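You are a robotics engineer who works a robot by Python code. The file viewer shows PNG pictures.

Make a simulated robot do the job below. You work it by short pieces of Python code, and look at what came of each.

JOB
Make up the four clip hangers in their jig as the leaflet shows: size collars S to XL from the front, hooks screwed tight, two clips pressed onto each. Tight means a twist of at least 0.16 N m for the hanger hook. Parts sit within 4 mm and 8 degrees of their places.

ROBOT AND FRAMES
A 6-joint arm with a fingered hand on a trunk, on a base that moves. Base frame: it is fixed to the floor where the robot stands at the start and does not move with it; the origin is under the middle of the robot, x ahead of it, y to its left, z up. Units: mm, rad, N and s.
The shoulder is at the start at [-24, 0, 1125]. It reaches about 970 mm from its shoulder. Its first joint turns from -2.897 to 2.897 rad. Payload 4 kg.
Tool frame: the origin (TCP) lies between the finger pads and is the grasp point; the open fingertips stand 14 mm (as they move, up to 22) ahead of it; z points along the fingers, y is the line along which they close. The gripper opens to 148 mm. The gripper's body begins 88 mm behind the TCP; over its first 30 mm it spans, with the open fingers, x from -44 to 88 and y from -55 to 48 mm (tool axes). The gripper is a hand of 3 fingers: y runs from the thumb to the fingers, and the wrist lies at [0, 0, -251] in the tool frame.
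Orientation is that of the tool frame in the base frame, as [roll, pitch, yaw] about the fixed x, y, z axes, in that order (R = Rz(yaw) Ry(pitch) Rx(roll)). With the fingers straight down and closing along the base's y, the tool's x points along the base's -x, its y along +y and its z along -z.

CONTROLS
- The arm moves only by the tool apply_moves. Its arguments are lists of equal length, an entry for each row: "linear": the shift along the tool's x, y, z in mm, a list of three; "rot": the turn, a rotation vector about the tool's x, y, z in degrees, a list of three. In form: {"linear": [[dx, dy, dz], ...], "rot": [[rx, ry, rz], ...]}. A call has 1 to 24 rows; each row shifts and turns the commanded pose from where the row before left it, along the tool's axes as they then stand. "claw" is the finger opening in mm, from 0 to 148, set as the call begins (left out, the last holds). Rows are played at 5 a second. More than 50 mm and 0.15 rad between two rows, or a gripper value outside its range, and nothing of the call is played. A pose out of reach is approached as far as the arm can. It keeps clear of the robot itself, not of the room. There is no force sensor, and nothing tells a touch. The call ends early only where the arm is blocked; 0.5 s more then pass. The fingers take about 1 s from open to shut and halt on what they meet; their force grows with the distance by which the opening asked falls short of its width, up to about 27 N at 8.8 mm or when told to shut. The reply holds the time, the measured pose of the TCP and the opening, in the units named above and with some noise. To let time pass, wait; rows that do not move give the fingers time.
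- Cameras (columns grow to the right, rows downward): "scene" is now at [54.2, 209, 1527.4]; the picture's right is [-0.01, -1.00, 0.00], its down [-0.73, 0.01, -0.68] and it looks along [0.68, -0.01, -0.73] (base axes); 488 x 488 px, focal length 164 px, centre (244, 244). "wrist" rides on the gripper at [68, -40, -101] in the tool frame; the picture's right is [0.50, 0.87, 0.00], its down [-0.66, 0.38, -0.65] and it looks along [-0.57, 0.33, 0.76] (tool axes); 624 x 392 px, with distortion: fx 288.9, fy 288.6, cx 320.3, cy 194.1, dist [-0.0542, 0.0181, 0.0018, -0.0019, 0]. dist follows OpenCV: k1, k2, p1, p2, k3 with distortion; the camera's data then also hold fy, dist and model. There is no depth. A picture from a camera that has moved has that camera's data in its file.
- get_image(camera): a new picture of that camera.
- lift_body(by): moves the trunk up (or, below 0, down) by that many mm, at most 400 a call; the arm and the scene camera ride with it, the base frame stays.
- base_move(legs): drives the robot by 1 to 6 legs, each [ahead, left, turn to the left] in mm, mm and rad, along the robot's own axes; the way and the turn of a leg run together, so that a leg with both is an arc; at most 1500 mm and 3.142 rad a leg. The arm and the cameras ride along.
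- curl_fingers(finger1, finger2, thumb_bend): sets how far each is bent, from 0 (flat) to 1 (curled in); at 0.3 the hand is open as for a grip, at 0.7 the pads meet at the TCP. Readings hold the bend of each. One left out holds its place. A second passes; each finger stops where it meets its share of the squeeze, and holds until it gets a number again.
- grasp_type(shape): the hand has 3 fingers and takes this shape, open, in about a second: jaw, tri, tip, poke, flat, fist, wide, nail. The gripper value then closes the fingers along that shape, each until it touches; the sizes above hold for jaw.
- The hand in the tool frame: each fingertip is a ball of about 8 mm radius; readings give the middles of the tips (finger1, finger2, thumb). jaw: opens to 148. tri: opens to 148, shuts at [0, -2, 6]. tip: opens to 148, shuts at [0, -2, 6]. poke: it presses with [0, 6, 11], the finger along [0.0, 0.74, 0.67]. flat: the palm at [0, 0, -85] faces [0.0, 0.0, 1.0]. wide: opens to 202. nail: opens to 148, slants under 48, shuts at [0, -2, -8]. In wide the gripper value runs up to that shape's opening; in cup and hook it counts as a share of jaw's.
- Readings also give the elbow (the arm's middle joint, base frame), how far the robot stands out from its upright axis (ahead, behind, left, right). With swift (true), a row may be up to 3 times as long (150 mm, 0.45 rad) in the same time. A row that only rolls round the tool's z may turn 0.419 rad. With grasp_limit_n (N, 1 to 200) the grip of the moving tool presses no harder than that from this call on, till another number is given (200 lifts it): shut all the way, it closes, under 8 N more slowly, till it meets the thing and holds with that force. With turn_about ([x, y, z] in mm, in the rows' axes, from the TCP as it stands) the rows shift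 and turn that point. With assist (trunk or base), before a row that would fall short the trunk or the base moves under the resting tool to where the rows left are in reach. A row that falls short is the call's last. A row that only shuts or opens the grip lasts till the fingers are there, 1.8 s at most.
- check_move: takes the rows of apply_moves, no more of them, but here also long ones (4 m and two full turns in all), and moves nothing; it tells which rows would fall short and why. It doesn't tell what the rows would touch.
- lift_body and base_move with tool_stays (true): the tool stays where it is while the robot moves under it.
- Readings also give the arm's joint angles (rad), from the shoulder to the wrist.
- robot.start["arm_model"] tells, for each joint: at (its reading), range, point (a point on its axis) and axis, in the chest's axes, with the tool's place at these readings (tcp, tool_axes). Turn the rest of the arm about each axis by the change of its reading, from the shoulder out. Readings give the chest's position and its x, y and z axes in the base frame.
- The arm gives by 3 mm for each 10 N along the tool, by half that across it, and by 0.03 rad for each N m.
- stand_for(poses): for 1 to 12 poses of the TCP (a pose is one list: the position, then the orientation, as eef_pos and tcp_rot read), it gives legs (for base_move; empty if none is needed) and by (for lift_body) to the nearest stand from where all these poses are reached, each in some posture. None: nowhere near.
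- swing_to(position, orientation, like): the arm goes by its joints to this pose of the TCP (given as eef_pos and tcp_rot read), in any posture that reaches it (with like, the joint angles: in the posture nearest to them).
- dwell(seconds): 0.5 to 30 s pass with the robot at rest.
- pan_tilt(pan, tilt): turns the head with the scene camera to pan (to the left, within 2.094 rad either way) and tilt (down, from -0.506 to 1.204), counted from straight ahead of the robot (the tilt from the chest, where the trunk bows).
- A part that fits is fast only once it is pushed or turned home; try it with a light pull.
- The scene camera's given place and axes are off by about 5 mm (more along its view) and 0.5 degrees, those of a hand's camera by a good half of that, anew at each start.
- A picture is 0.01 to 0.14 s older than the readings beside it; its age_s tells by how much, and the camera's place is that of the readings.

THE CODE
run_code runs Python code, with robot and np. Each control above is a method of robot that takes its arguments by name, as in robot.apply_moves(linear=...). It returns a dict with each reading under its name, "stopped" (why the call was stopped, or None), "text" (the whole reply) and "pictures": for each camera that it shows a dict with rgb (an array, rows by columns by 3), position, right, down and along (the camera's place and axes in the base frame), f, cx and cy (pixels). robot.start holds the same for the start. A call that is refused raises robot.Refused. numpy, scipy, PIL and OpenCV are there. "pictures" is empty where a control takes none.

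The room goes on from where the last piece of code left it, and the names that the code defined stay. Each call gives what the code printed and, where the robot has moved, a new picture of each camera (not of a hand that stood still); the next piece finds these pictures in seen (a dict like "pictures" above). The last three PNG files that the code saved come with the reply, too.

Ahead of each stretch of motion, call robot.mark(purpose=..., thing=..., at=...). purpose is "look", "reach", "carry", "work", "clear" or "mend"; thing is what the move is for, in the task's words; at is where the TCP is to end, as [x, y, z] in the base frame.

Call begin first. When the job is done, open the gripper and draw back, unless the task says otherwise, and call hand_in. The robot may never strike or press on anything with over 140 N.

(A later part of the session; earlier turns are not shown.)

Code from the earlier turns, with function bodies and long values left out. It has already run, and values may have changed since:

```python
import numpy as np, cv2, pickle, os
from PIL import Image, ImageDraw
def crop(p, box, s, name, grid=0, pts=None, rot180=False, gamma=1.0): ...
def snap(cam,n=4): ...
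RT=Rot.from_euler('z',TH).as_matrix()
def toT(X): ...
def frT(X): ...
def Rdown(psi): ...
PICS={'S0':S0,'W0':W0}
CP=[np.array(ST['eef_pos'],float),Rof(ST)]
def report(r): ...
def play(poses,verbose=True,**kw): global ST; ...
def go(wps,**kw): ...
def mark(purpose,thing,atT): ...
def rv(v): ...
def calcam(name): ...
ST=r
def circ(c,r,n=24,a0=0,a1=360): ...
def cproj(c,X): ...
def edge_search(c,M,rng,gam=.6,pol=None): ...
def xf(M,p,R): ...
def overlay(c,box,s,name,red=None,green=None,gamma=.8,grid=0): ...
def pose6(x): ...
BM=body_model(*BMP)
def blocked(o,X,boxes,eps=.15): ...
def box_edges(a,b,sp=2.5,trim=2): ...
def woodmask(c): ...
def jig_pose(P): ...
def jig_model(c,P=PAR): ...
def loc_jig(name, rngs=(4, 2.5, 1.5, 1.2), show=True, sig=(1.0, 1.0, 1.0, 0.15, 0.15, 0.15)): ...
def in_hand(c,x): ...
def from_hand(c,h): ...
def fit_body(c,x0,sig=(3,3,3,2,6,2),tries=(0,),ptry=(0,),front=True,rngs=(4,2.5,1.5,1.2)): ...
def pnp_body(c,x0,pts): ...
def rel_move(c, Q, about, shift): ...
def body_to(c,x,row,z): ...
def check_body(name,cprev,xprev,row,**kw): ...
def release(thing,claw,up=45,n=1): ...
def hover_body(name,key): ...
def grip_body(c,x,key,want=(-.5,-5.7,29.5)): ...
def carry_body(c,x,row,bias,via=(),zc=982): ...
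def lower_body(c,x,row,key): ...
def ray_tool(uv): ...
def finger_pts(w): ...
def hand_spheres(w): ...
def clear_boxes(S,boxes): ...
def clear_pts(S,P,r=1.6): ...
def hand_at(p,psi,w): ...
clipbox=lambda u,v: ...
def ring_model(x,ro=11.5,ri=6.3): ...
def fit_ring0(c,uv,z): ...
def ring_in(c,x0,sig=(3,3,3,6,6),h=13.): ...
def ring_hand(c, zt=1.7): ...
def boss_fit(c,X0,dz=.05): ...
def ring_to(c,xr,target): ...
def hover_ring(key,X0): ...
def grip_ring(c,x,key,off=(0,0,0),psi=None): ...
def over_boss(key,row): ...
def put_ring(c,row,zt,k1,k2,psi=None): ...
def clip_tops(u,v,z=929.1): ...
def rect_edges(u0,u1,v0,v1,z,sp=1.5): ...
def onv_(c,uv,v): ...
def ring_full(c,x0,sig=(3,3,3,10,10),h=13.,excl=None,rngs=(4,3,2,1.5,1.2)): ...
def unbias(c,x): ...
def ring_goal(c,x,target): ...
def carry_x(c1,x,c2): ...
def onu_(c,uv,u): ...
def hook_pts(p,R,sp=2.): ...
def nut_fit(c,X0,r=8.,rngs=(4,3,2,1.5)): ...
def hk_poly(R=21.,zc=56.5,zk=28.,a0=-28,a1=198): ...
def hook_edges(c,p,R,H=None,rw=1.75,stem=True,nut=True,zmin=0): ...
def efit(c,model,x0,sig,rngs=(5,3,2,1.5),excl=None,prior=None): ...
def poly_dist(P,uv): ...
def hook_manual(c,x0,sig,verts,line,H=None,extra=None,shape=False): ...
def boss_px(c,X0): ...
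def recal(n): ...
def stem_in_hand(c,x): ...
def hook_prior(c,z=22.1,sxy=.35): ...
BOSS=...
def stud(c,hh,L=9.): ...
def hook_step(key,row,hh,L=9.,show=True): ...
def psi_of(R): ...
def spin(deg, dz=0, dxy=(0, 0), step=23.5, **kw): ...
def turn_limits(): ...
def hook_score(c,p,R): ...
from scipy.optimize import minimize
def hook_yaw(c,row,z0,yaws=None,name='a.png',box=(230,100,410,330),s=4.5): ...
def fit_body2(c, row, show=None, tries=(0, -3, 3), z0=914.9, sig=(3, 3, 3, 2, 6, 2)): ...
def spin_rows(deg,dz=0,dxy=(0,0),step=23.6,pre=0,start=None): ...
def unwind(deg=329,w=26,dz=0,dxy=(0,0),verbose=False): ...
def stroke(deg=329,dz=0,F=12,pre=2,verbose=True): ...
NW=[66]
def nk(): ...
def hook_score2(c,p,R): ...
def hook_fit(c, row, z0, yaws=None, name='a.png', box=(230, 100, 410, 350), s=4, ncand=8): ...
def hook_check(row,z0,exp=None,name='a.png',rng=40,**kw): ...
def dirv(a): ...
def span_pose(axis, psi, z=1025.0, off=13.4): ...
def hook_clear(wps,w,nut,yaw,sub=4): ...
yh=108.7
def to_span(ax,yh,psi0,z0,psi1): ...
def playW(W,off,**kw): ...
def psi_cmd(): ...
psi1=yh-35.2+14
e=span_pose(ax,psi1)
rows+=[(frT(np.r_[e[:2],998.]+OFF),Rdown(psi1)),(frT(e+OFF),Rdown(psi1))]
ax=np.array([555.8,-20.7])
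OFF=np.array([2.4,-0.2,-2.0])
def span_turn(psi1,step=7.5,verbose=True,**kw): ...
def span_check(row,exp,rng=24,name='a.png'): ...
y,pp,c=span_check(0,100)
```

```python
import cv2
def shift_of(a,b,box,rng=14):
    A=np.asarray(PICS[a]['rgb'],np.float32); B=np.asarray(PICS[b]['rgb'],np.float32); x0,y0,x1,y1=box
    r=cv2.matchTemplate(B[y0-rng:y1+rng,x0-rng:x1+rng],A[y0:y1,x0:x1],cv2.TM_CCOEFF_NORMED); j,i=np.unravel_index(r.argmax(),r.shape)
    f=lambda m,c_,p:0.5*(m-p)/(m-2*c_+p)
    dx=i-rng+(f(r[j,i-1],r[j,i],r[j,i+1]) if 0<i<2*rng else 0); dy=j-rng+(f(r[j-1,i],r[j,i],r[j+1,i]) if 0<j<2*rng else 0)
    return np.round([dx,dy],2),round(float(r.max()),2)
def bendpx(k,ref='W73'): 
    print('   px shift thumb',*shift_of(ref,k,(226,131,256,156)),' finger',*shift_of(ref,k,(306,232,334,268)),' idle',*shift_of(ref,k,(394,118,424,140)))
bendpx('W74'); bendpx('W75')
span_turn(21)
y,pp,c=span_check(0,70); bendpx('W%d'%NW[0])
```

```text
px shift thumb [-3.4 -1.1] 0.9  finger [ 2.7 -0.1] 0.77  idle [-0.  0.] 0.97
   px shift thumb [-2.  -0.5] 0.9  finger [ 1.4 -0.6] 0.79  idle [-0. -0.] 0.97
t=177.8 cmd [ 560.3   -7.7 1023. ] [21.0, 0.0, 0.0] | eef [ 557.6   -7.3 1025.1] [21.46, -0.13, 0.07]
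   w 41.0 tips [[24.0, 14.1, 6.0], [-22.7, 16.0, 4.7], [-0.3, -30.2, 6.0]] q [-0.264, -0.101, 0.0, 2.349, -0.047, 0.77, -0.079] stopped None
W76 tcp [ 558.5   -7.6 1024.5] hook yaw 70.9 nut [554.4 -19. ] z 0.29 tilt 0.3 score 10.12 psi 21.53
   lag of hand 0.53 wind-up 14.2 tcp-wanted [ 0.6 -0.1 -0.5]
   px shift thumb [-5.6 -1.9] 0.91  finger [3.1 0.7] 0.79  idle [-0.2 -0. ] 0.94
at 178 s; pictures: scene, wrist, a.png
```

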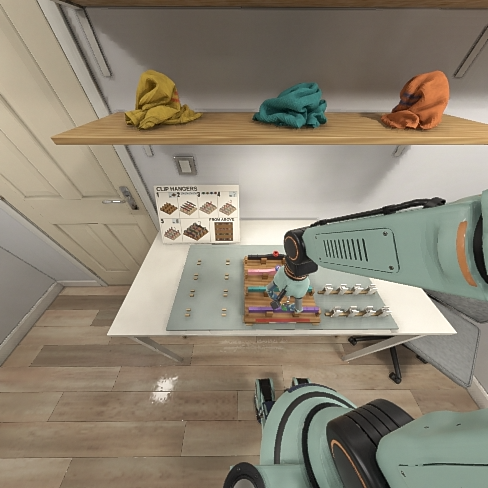

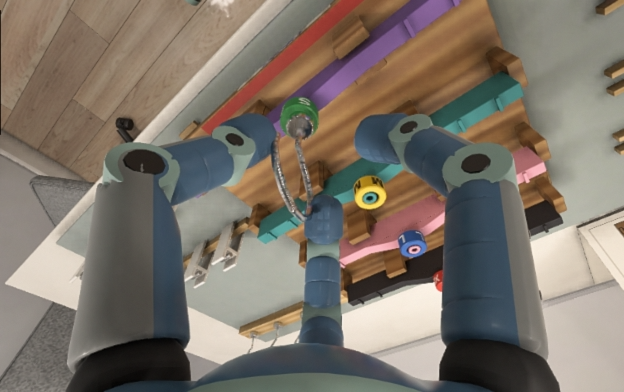

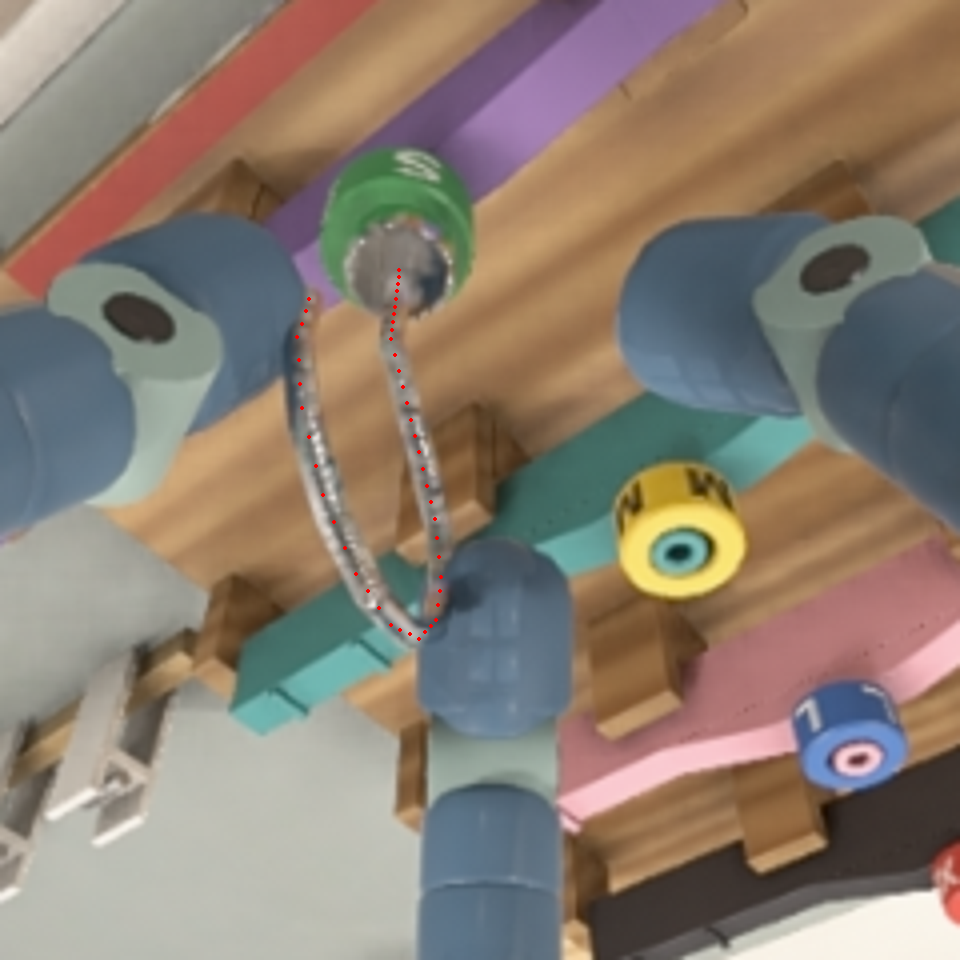

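```python
ST=robot.dwell(seconds=1.5); report(ST)
y,pp,c=span_check(0,70,rng=16); bendpx('W%d'%NW[0]); fit_body2(c,0)
```

```text
t=179.3 cmd [ 560.3   -7.7 1023. ] [21.0, 0.0, 0.0] | eef [ 557.5   -7.2 1025.3] [21.0, -0.11, 0.02]
   w 35.4 tips [[21.0, 12.8, 6.5], [-20.2, 14.4, 6.5], [-0.1, -25.6, 5.9]] q [-0.264, -0.103, 0.0, 2.349, -0.047, 0.77, -0.072] stopped None
W77 tcp [ 558.5   -7.6 1024.7] hook yaw 72.2 nut [552.3 -18.3] z -1.6 tilt -1.5 score 8.81 psi 21.14
   lag of hand 0.14 wind-up 15.9 tcp-wanted [ 0.6 -0.1 -0.3]
   px shift thumb [2.2 1.1] 0.91  finger [ 0.2 -2.1] 0.79  idle [-6.2  3.1] 0.94
body [556.03, -17.5, 917.26, -0.94, -4.16, -0.04] [0.24, 0.52, 0.91, 0.26, 0.19, 0.08] score 82 boss top [552.5 -16.7 965.2]
at 179 s; pictures: scene, wrist, a.png
```

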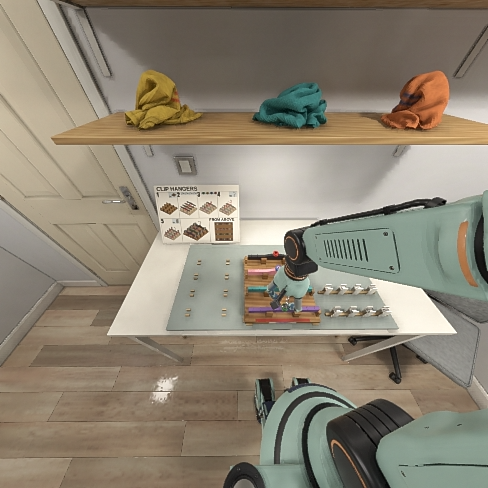

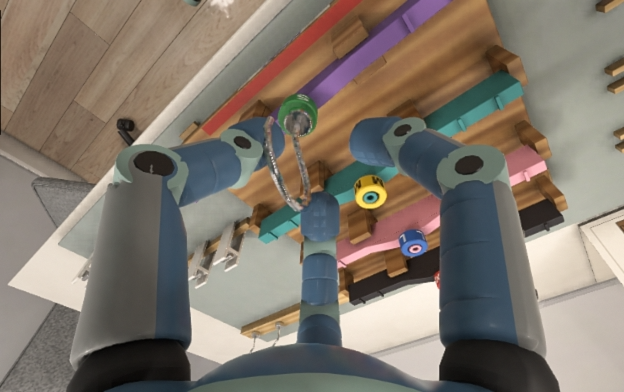

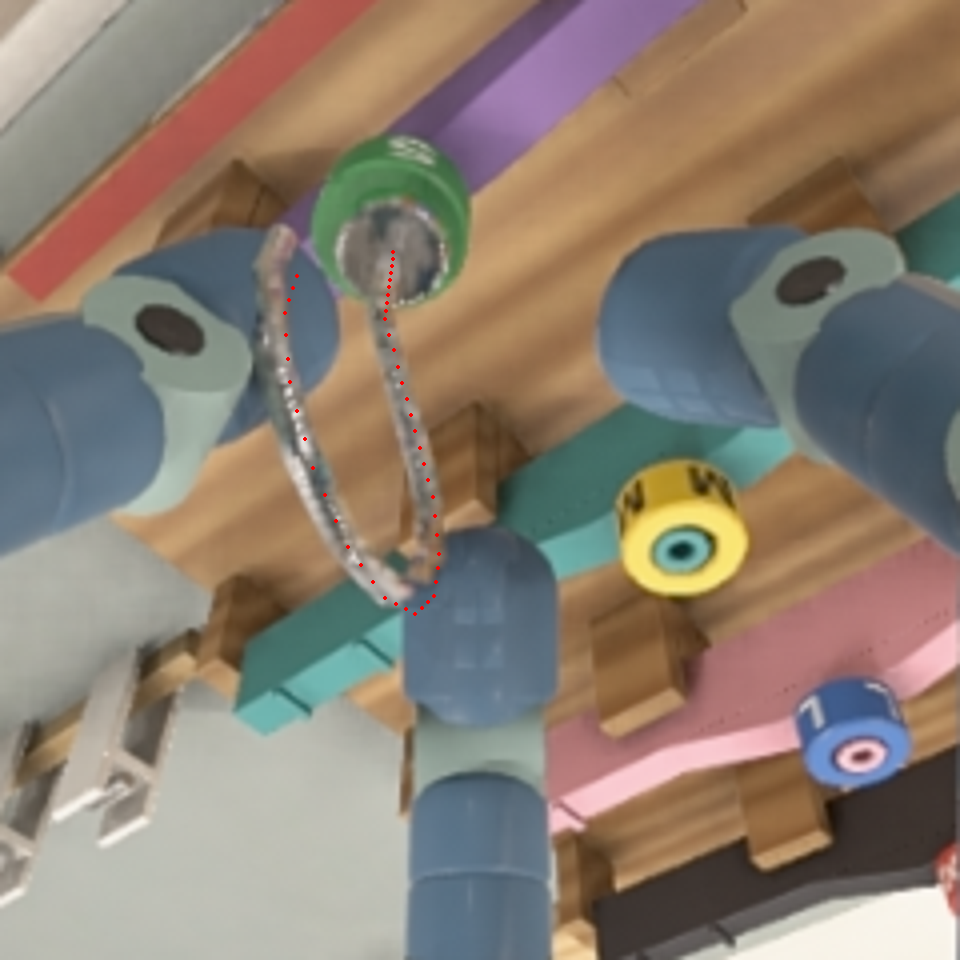

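```python
def hook_fit(c,row,z0,yaws=None,name='a.png',box=(230,100,410,350),s=4,ncand=8,tilts=(0,)):
    yaws=np.arange(-180,180,4) if yaws is None else yaws; b=BOSS[row]
    def pose(x):
        Q=rv([0,x[4],0]); return np.r_[b[0]+x[1],b[1]+x[2],915]+Q@[0,0,z0-915+x[3]],Q@rv([0,0,x[0]])
    cand=sorted([(hook_score2(c,*pose([y,du,dv,dz,t])),y,du,dv,dz,t) for y in yaws for du in(-1.2,0,1.2) for dv in(-1.5,0,1.5) for dz in(-1,.5) for t in tilts],reverse=True)[:ncand]
    best=None; wt=.03 if len(tilts)==1 else .002
    for sc,y,du,dv,dz,t in cand:
        f=lambda x:-hook_score2(c,*pose(x))+.04*(x[1]**2+x[2]**2)+.03*x[3]**2+wt*x[4]**2
        x0=np.array([y,du,dv,dz,t],float); r=minimize(f,x0,method='Nelder-Mead',options=dict(initial_simplex=np.vstack([x0,x0+np.diag([2,.5,.5,.5,.5])]),xatol=.05,fatol=.005))
        if best is None or r.fun<best.fun: best=r
    x=best.x; p,R=pose(x); c['hook']=(p,R)
    print('hook yaw',round(x[0],1),'nut',np.round(p[:2],1),'z',round(p[2]-963,2),'tilt',round(x[4],1),'score',round(-best.fun,2),'psi',psi_of(RT@c['tR']))
    if name: overlay(c,box,s,name,cproj(c,np.vstack([hook_pts(p,R,sp=2),xf(circ([0,0,7.5],8.3,30),p,R)[:,:3]])))
    return x[0],p
for k in ('W76','W77'):
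    c=calcam(k); hook_fit(c,0,963,np.arange(54,86,3),name='a.png',box=(220,70,400,260),s=5,tilts=(0,-1.5,-3,-4.5,-6))
    p_,R_=c['hook']; tips=np.array(PICS[k]['st']['fingertips'])@c['tR'].T+c['tp']
    print('tips in hook frame',np.round((tips-p_)@R_,1).tolist())
for k in ('W73','W74','W75'):
    c=calcam(k); hook_fit(c,0,963,np.arange(84,116,3),name=None)
    p_,R_=c['hook']; tips=np.array(PICS[k]['st']['fingertips'])@c['tR'].T+c['tp']
    print('tips in hook frame',np.round((tips-p_)@R_,1).tolist())
```

```text
hook yaw 71.2 nut [555.  -19.3] z -0.69 tilt -0.4 score 10.08 psi 21.53
tips in hook frame [[39.7, 4.8, 56.2], [5.4, -26.8, 57.3], [-7.5, 22.9, 56.5]]
hook yaw 72.2 nut [552.7 -17.8] z -2.09 tilt -3.5 score 9.51 psi 21.14
tips in hook frame [[37.0, -2.4, 56.6], [5.9, -29.5, 55.5], [-3.5, 14.1, 58.8]]
hook yaw 108.3 nut [554.9 -21.2] z 0.37 tilt 0.1 score 10.21 psi 87.59
tips in hook frame [[31.9, 25.7, 57.3], [15.8, -19.2, 58.2], [-15.1, 17.8, 57.7]]
hook yaw 105.0 nut [554.7 -20. ] z -0.22 tilt -0.2 score 9.13 psi 59.87
tips in hook frame [[39.3, 8.5, 56.1], [7.3, -24.6, 56.4], [-7.8, 22.2, 55.9]]
hook yaw 94.9 nut [554.2 -19.4] z 0.88 tilt -0.1 score 9.54 psi 51.19
tips in hook frame [[38.8, 9.0, 55.0], [7.0, -25.4, 54.6], [-8.3, 21.4, 54.8]]
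at 179 s; pictures: a.png
```

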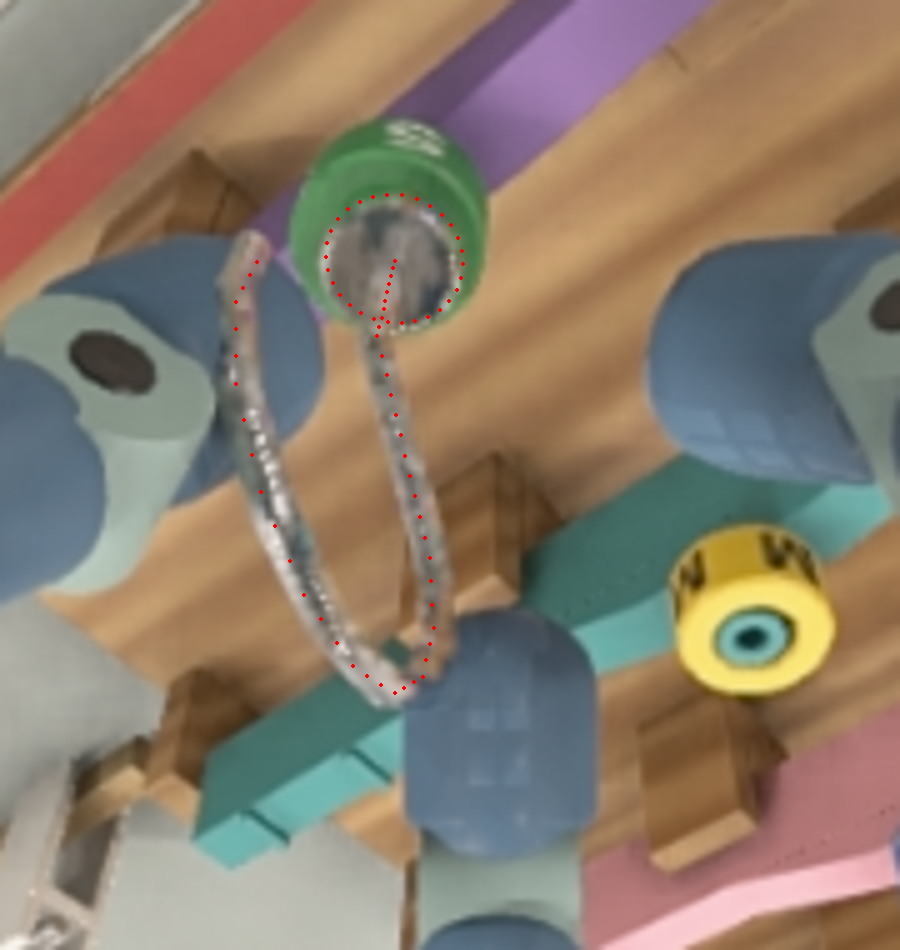

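```python
def span_pose(axis,psi,z=1025.,off=12.): return np.r_[axis[0],axis[1],z]+off*dirv(psi+60)
ax=np.array([555.0,-20.2]); OFF=np.array([2.0,-0.4,-1.6])
mark('mend','hook of the S hanger: re-seat the fingertips on the loop',span_pose(ax,48))
span_turn(48,step=7,claw=32,grasp_limit_n=8)
y,pp,c=span_check(0,70,rng=12); REF='W%d'%NW[0]
p_,R_=c['hook']; tips=np.array(ST['fingertips'])@c['tR'].T+c['tp']; print('tips in hook frame',np.round((tips-p_)@R_,1).tolist())
```

```text
t=180.5 cmd [ 553.3   -9.2 1023.4] [48.0, 0.0, 0.0] | eef [ 551.6   -8.9 1026. ] [47.87, -0.15, 0.09]
   w 31.6 tips [[20.5, 12.0, 6.6], [-21.0, 12.3, 5.8], [-0.3, -24.1, 6.0]] q [-0.262, -0.119, 0.0, 2.37, -0.045, 0.764, -0.545] stopped None
W78 tcp [ 552.1   -8.8 1025.1] hook yaw 72.4 nut [554.7 -18.5] z 1.06 tilt -0.2 score 10.41 psi 47.95
   lag of hand -0.05 wind-up -10.7 tcp-wanted [ 0.8 -0.   0.1]
tips in hook frame [[27.9, 19.0, 54.5], [11.0, -18.9, 55.1], [-13.5, 15.0, 55.1]]
at 181 s; pictures: scene, wrist, a.png
```

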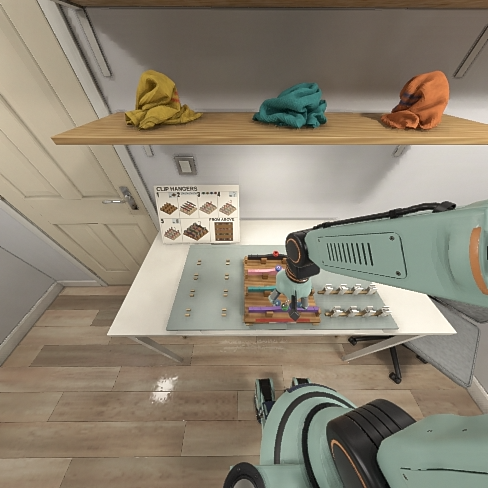

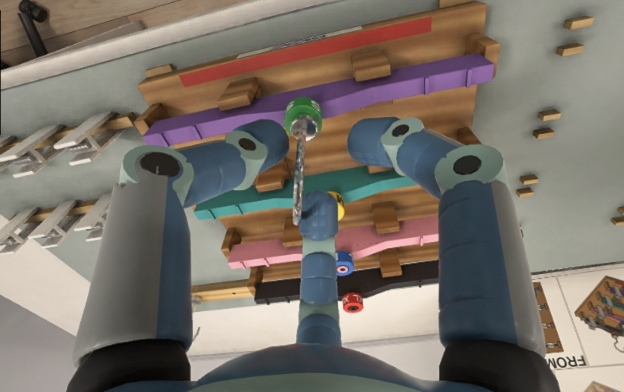

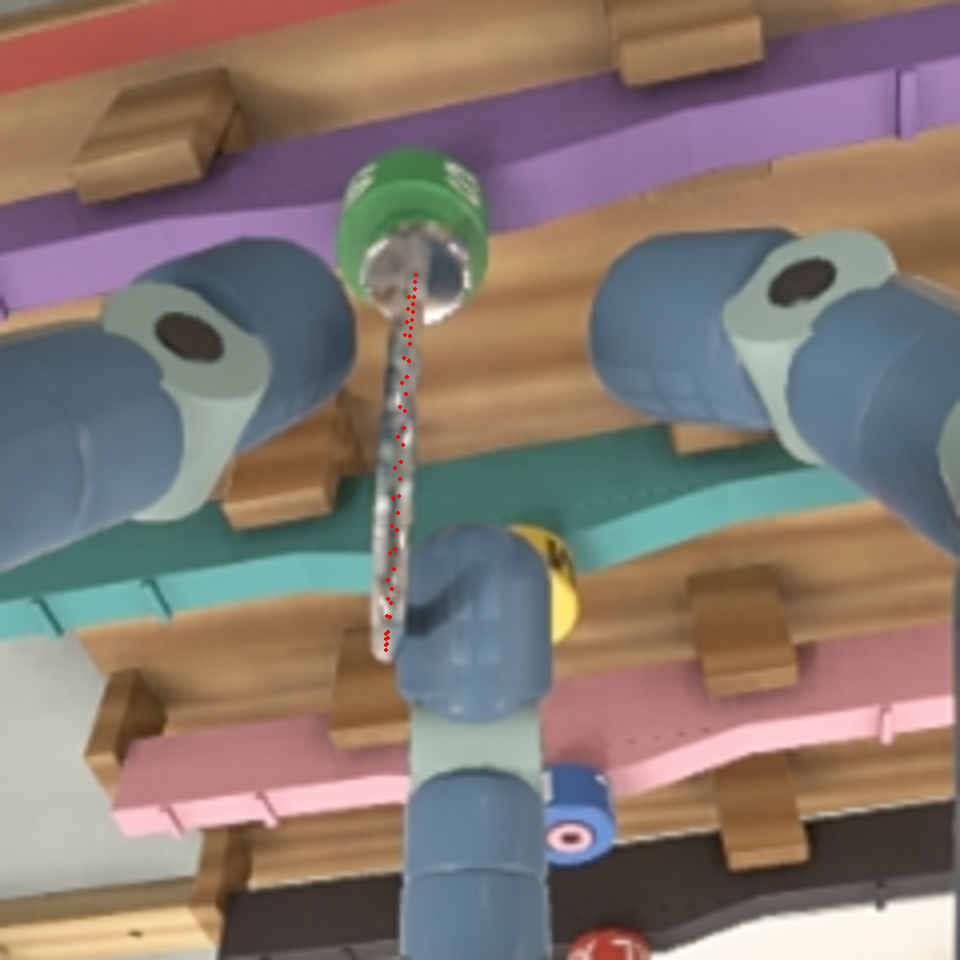

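```python
def bendpx(k,ref): 
    print('   px shift thumb',*shift_of(ref,k,(232,134,262,159)),' finger',*shift_of(ref,k,(306,228,334,264)),' idle',*shift_of(ref,k,(386,120,416,142)))
def span_check(row,exp,rng=24,name='a.png'):
    k=nk(); c=loc_jig(k,show=False); y,pp=hook_fit(c,row,963.,np.arange(exp-rng,exp+rng+1,3),name=None,tilts=(0,-2,2))
    ps=psi_of(RT@c['tR']); p_,R_=c['hook']; tips=np.array(ST['fingertips'])@c['tR'].T+c['tp']
    print('  ',k,'lag of hand',round(ps-psi_cmd(),2),'wind-up',round((y-36.8-ps+180)%360-180,1),'tcp-wanted',np.round(c['tp']-span_pose(ax,psi_cmd()),1),'tips in hook frame',np.round((tips-p_)@R_,1)[1:].tolist())
    bendpx(k,REF)
    overlay(c,(200,60,440,300),4,name,cproj(c,hook_pts(p_,R_)))
    return y,pp,c
ax=np.array([554.5,-18.8]); OFF=np.array([1.4,-0.4,-1.4])
mark('work','twist the hook of the S hanger tight',span_pose(ax,13))
span_turn(13,step=6)
y,pp,c=span_check(0,64,rng=15)
```

```text
t=182.2 cmd [ 559.4   -7.7 1023.6] [13.0, 0.0, 0.0] | eef [ 558.6   -6.5 1027.1] [13.21, -0.09, -0.02]
   w 33.6 tips [[17.9, 9.8, 5.2], [-14.7, 15.2, 4.8], [-0.2, -25.9, 6.3]] q [-0.265, -0.106, 0.0, 2.349, -0.051, 0.771, 0.07] stopped None
hook yaw 71.8 nut [555.2 -20.1] z 2.1 tilt 1.1 score 9.41 psi 13.26
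   W79 lag of hand 0.26 wind-up 21.8 tcp-wanted [0.3 0.1 1. ] tips in hook frame [[8.2, -18.5, 56.5], [-0.8, 24.1, 54.1]]
   px shift thumb [-8.7 -3.9] 0.98  finger [10.  -1.4] 0.84  idle [-3.7  2.2] 0.96
at 182 s; pictures: scene, wrist, a.png
```

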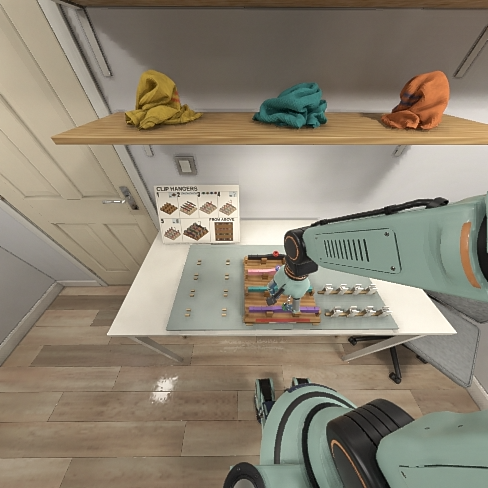

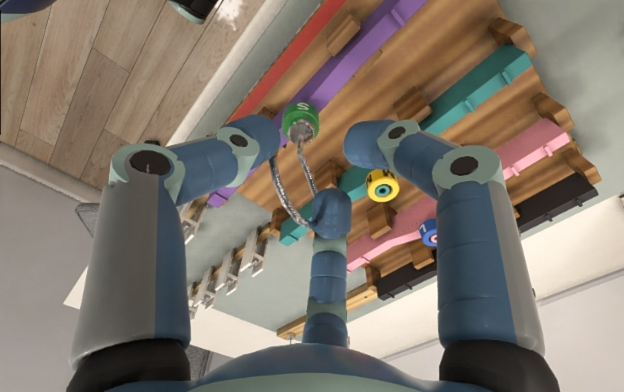

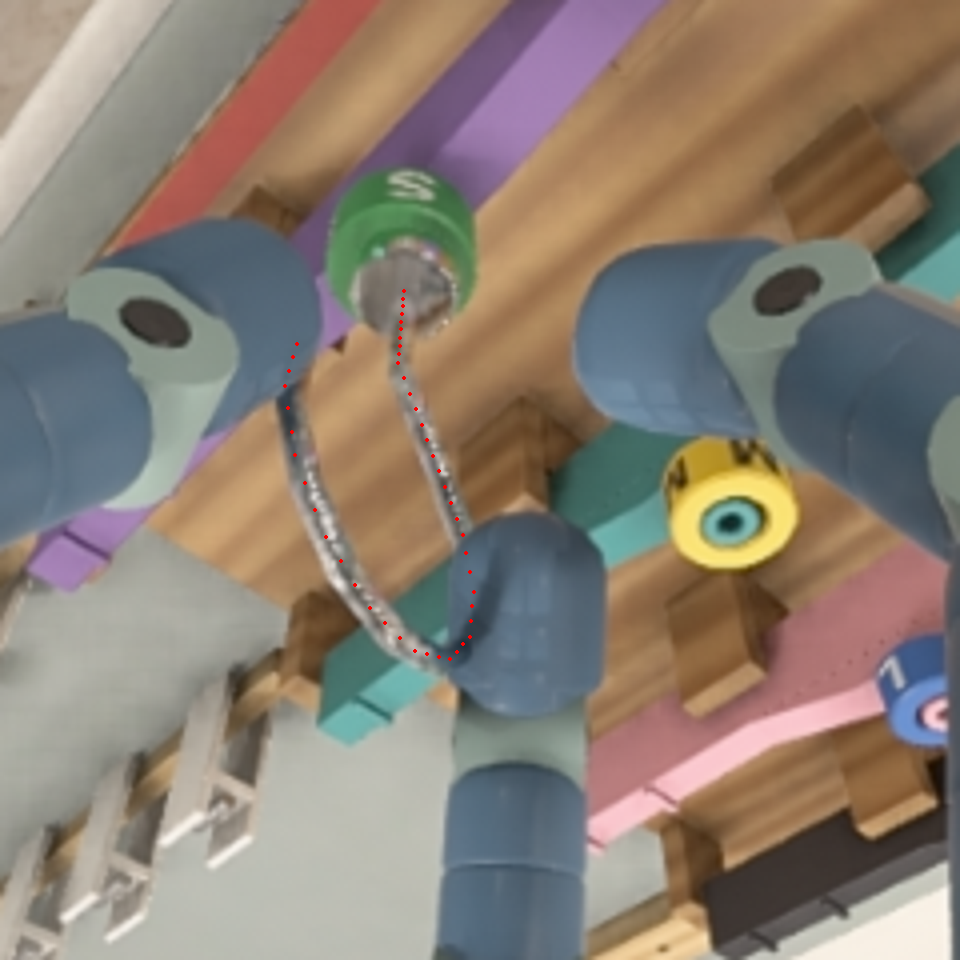

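```python
r=robot.get_image(camera='wrist'); print({k:v for k,v in r.items() if k not in('pictures','rgb','text')}); print(r.get('text'))
y,pp,c=span_check(0,70,rng=9)
# pure radial reference: opening 38.3 -> 31.6
print('radial 3.35 mm inward:'); 
print(shift_of('W73','W78',(226,131,256,156)),shift_of('W73','W78',(306,232,334,268)),shift_of('W73','W78',(394,118,424,140)))
ct=dict(c); 
def tpx(q): return cproj(c,(np.array(q,float)@c['tR'].T+c['tp'])[None])[0]
for nm,q,rad,lat in [('thumb',[0,-35,-8],[0,-1,0],[1,0,0]),('finger',[-30,17.5,-10],[-.866,.5,0],[-.5,-.866,0])]:
    q=np.array(q,float); print(nm,tpx(q),'per mm radial',tpx(q+rad)-tpx(q),'lateral',tpx(q+lat)-tpx(q),'z',tpx(q+[0,0,1])-tpx(q))
A=np.asarray(PICS['W78']['rgb']); B=np.asarray(PICS['W%d'%NW[0]]['rgb'])
Image.fromarray(np.uint8(np.dstack([A.mean(2),B.mean(2),B.mean(2)])).clip(0,255)).crop((120,80,520,360)).resize((1400,980),Image.BICUBIC).save('b.png')
```

```text
{'stopped': None, 'taken': ''}
taken
hook yaw 72.0 nut [555.4 -20. ] z 2.18 tilt 0.8 score 9.5 psi 13.26
   W80 lag of hand 0.26 wind-up 22.0 tcp-wanted [0.3 0.1 1. ] tips in hook frame [[8.1, -18.6, 56.3], [-0.8, 24.0, 54.2]]
   px shift thumb [-8.7 -3.9] 0.98  finger [10.  -1.4] 0.84  idle [-3.7  2.3] 0.96
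radial 3.35 mm inward:
(array([7.1, 3.1]), 0.91) (array([-1. , -3.2]), 0.8) (array([-8. ,  3.3]), 0.95)
thumb [239.9 152.8] per mm radial [-2.4 -1.1] lateral [ 0.9 -1.9] z [ 0.5 -1.4]
finger [318.9 242.6] per mm radial [0.  1.3] lateral [-2.  0.] z [ 0.  -1.5]
at 182 s; pictures: a.png, b.png
```

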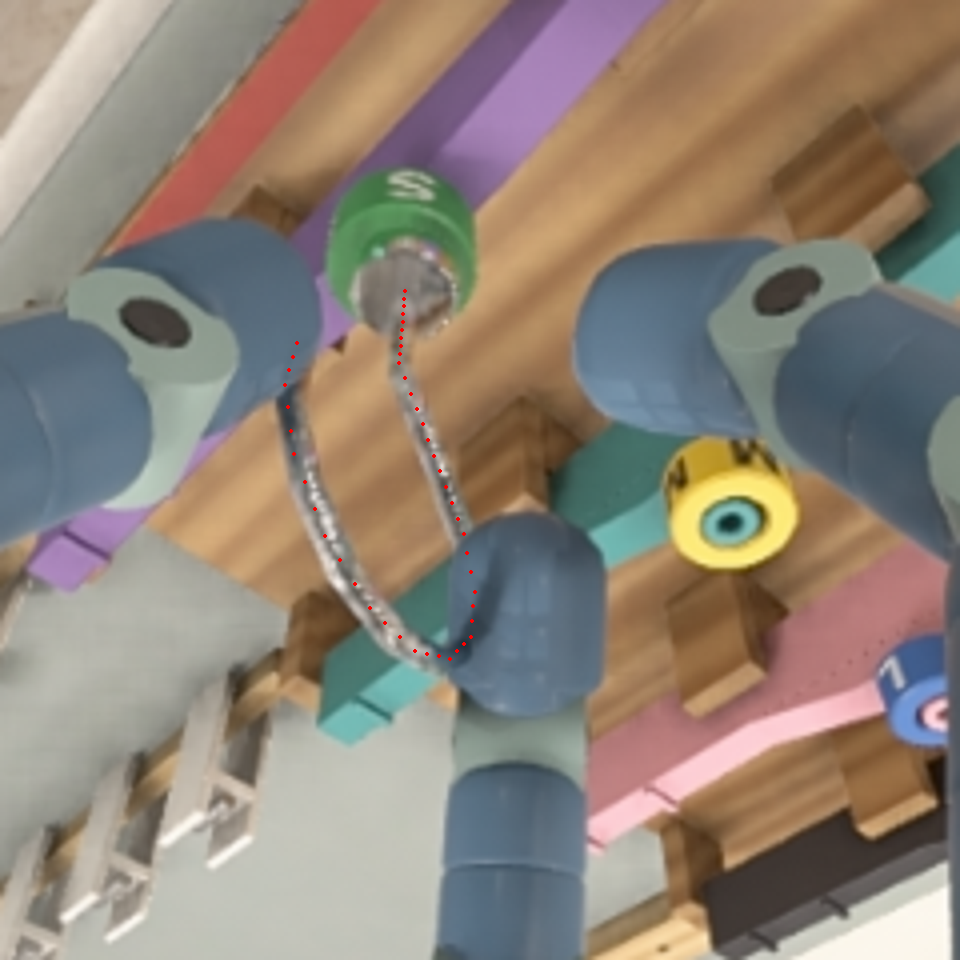

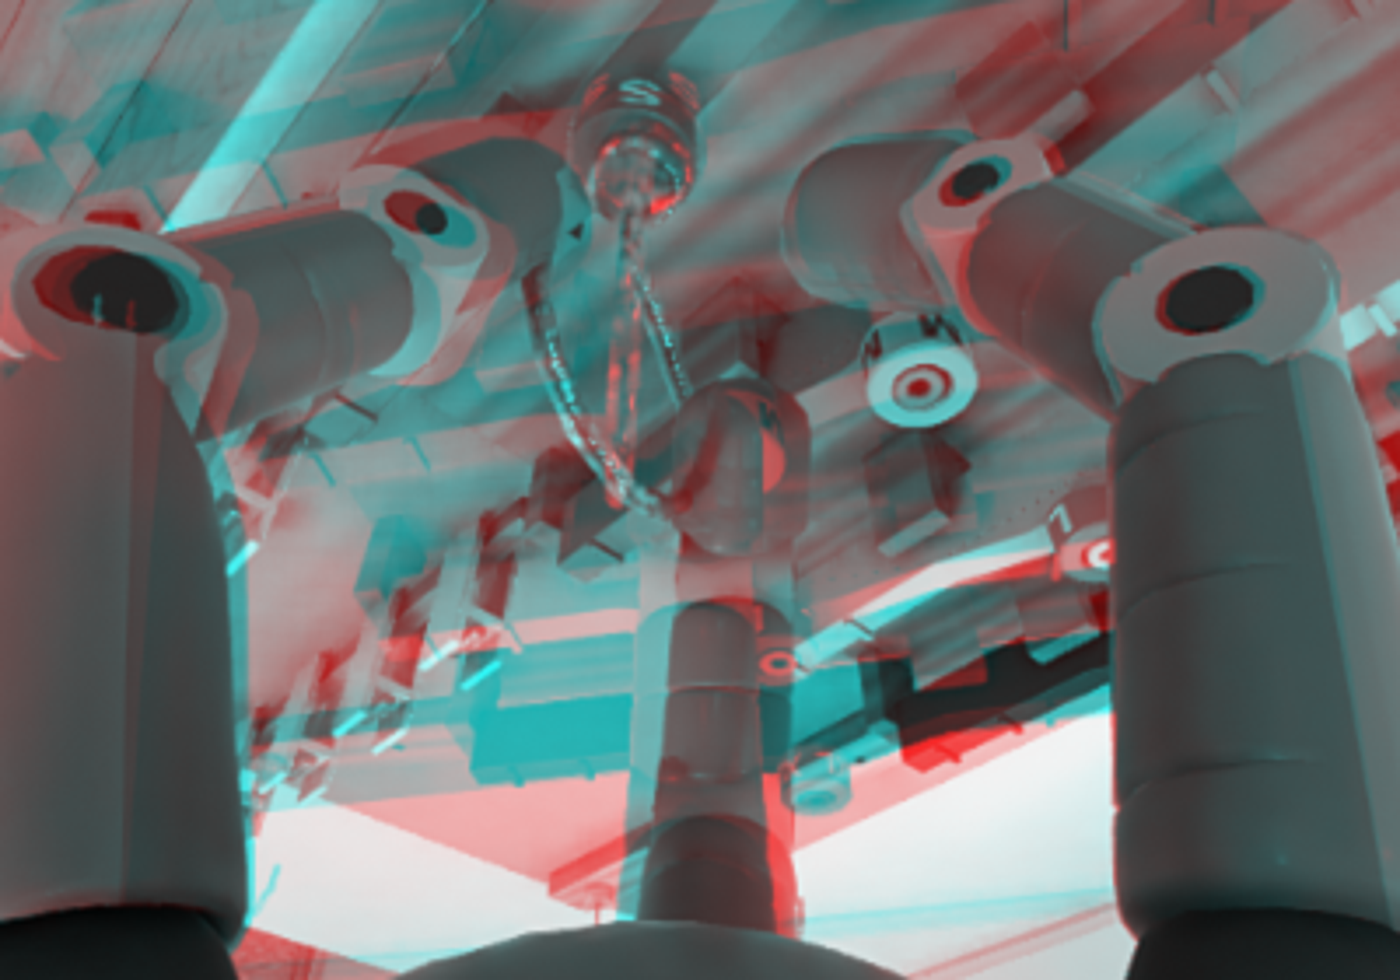

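```python
mark('work','hook of the S hanger: change to a firmer hold for the last twist',span_pose(ax,30))
span_turn(30,step=8.4)
y,pp,c=span_check(0,70,rng=9)
```

```text
t=183.3 cmd [ 555.9   -7.2 1023.6] [30.0, 0.0, 0.0] | eef [ 554.4   -6.5 1027.7] [29.82, 0.01, -0.32]
   w 32.0 tips [[20.0, 12.2, 6.3], [-20.7, 12.6, 5.5], [0.3, -24.9, 6.4]] q [-0.272, -0.113, 0.0, 2.356, -0.056, 0.773, -0.211] stopped None
hook yaw 52.3 nut [552.9 -21. ] z 1.91 tilt -2.9 score 6.19 psi 29.91
   W81 lag of hand -0.09 wind-up -14.4 tcp-wanted [ 0.7 -0.1  1.2] tips in hook frame [[18.1, -19.4, 54.6], [-8.6, 14.3, 55.8]]
   px shift thumb [-3.4 -1.7] 0.98  finger [-0.1 -0.8] 0.98  idle [-1.1  0.7] 0.93
at 183 s; pictures: scene, wrist, a.png
```

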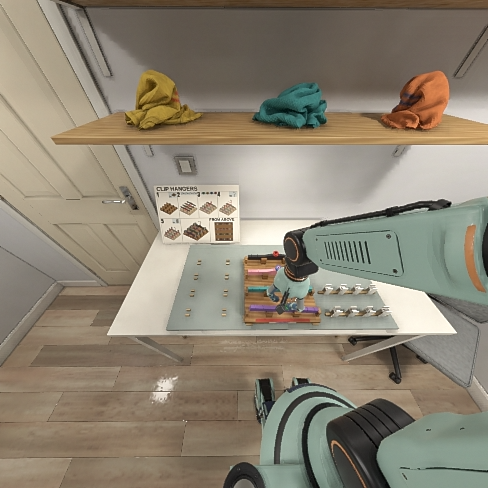

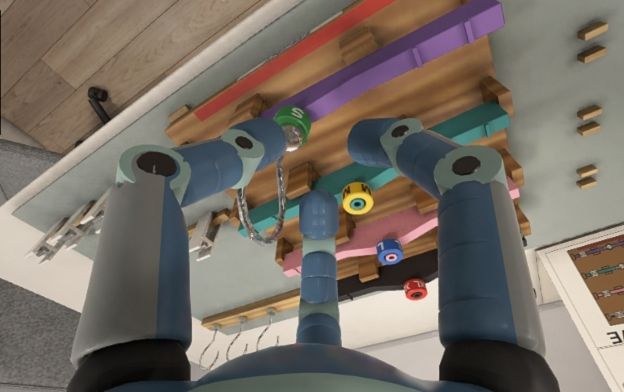

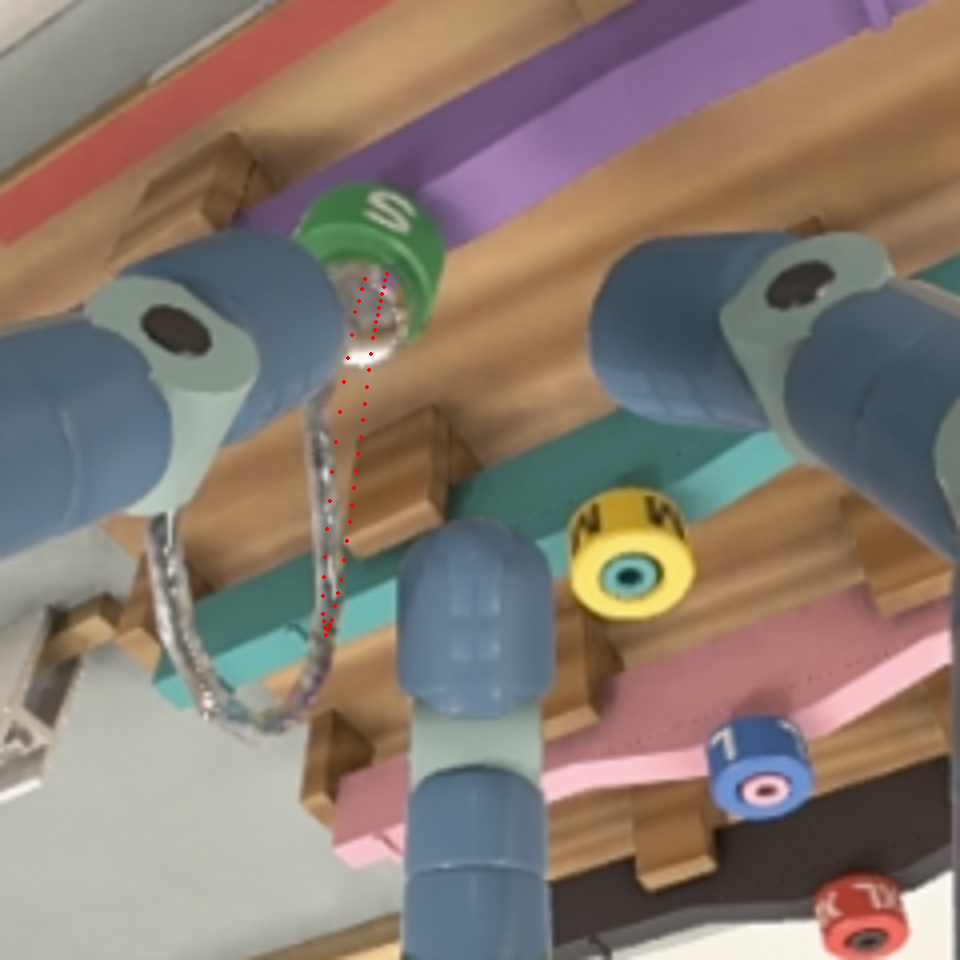

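```python
crop(c,(120,0,560,280),3.2,'a.png',gamma=.8)
s=snap('scene',4); crop(s,(235,245,345,335),10,'c.png',gamma=.9)
best=None
for rx in (0,4,8,12):
  for ry in (0,4,8):
    x=np.array([555.1,-20,914.9+abs(np.radians(rx))*62,rx,ry,-.25])
    x,i=efit(c,lambda x:xf(BM,*pose6(x)),x,(3,3,5,4,4,2),rngs=(5,3,2,1.5,1.2))
    q,nrm,ok,g=edge_search(c,xf(BM,*pose6(x)),1.2); e=np.abs(((cproj(c,xf(BM,*pose6(x))[:,:3])-q)*nrm).sum(1)); sc=(ok&(e<.5)).sum()
    print(rx,ry,np.round(x,1).tolist(),sc)
    if best is None or sc>best[0]: best=(sc,x)
x=best[1]; pb,Rb=pose6(x)
overlay(c,(120,0,560,280),3.2,'b.png',cproj(c,xf(BM,pb,Rb)[:,:3]),cproj(c,hook_pts(pb+Rb@[0,0,48.1],Rb@rv([0,0,72.5]))))
```

```text
0 0 [553.1, -18.7, 917.2, -1.0, 0.3, 0.1] 43
0 4 [553.8, -19.2, 919.2, 2.3, 5.9, -0.4] 39
0 8 [556.5, -19.2, 917.2, 0.9, 2.4, -1.7] 71
4 0 [554.3, -13.3, 925.1, 7.5, 0.4, 0.3] 83
4 4 [553.1, -14.6, 929.1, 4.6, 0.8, -0.5] 96
4 8 [552.9, -16.7, 929.4, 4.2, 0.5, -0.8] 84
8 0 [554.2, -18.5, 925.1, 8.6, 0.2, 0.7] 98
8 4 [558.3, -26.3, 910.3, 5.5, 6.9, 0.1] 83
8 8 [555.5, -23.2, 918.7, 9.1, 11.6, 1.7] 54
12 0 [556.2, -17.0, 928.4, 12.0, -0.1, -0.9] 41
12 4 [556.5, -19.0, 927.2, 12.5, 4.8, -0.8] 39
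12 8 [556.2, -23.2, 925.6, 12.5, 9.6, 0.0] 24
at 183 s; pictures: a.png, c.png, b.png
```

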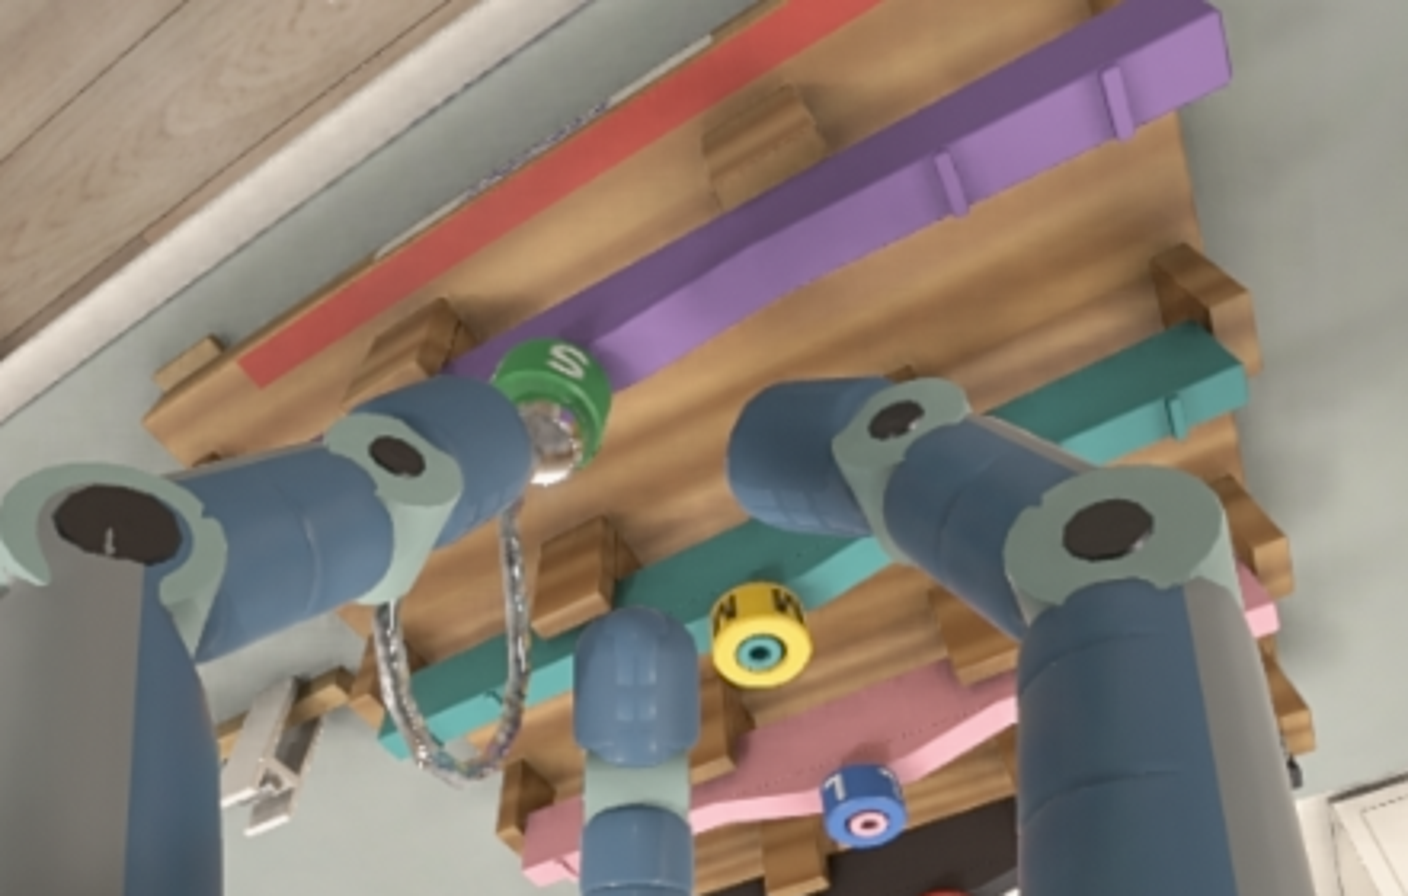

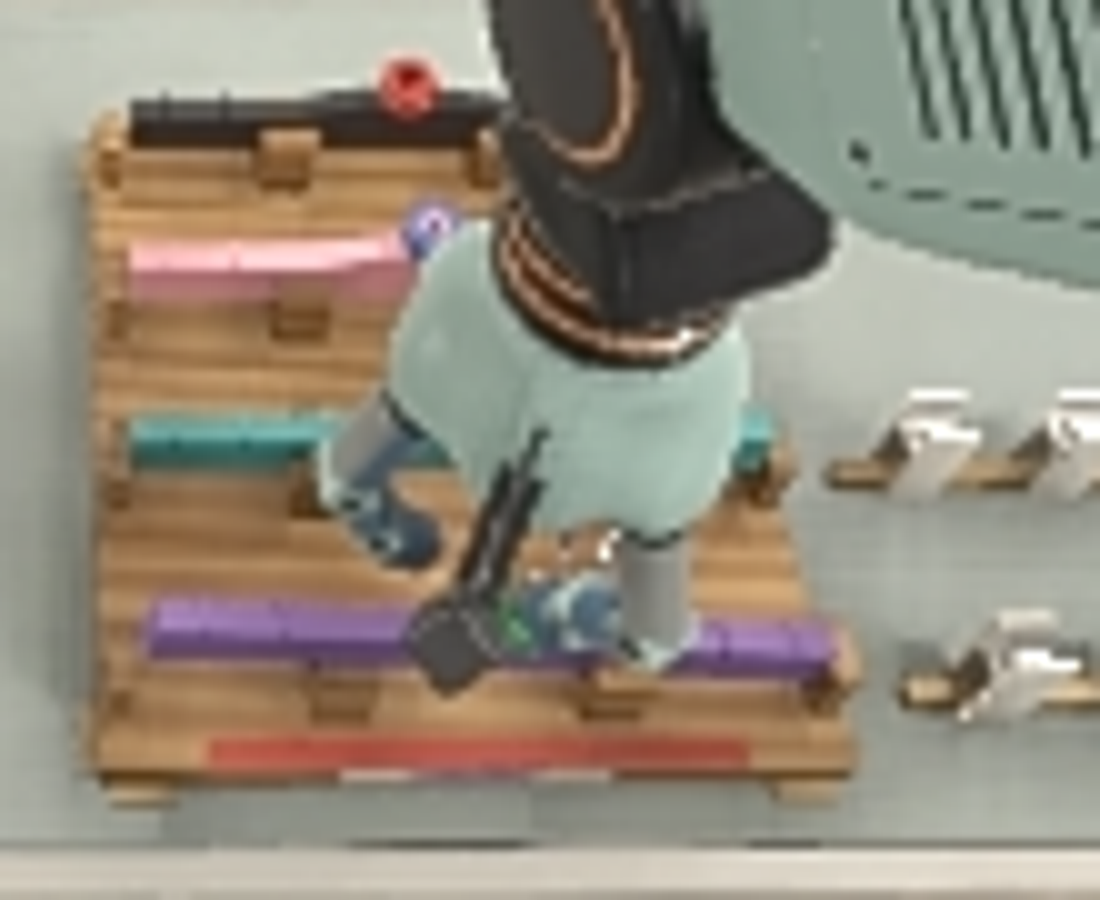

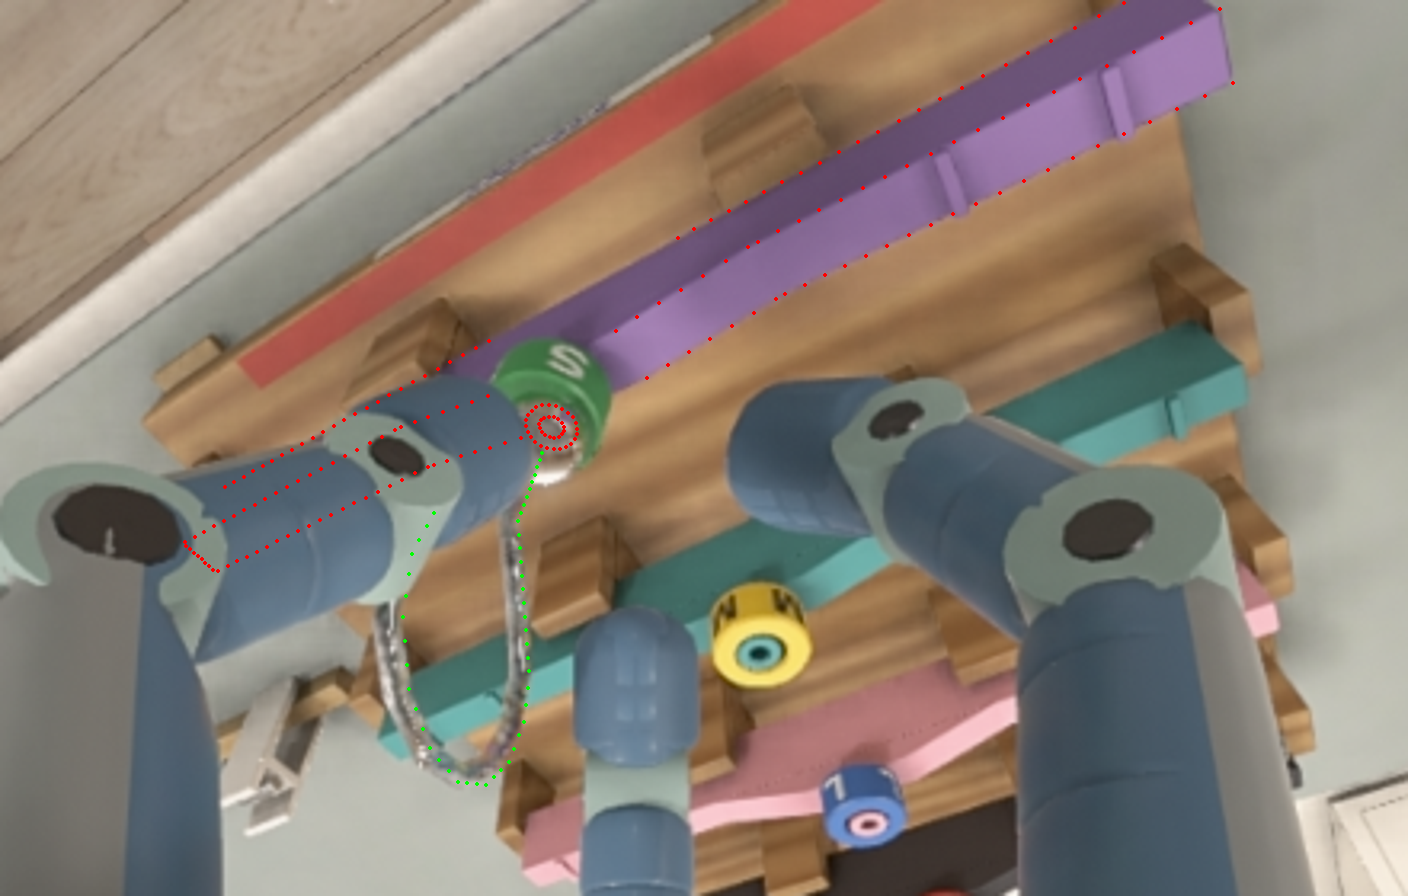

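```python
p=toT(CP[0]); q=p+19*dirv(80)
mark('mend','S hanger: let it down into its forks again',q)
go([(q,CP[1],3.3)])
k=nk(); c=loc_jig(k); print(c['tp']); fit_body2(c,0,'a.png')
hook_fit(c,0,963,np.arange(57,90,3),name='b.png',box=(180,60,420,300),s=4,tilts=(0,-2,2))
```

```text
t=184.7 cmd [ 559.2   11.5 1023.6] [30.0, 0.0, 0.0] | eef [ 557.4   10.8 1027.1] [29.82, 0.01, -0.32]
   w 31.4 tips [[20.0, 12.2, 6.3], [-20.7, 12.6, 5.5], [0.4, -24.6, 6.3]] q [-0.326, -0.093, 0.0, 2.335, -0.066, 0.775, -0.148] stopped None
W82 dpose [1.1, -0.28, -0.57, 0.01, -0.1, 0.09] [0.1, 0.12, 0.17, 0.05, 0.05, 0.02] 306 0.19
[ 558.    10.5 1025.6]
body [554.79, -19.31, 914.95, -0.01, 0.65, -0.29] [0.23, 0.49, 0.81, 0.24, 0.22, 0.08] score 89 boss top [555.3 -19.3 963. ]
hook yaw 71.7 nut [553.9 -19.3] z 1.13 tilt -1.0 score 6.2 psi 29.89
at 185 s; pictures: scene, wrist, a.png, b.png
```

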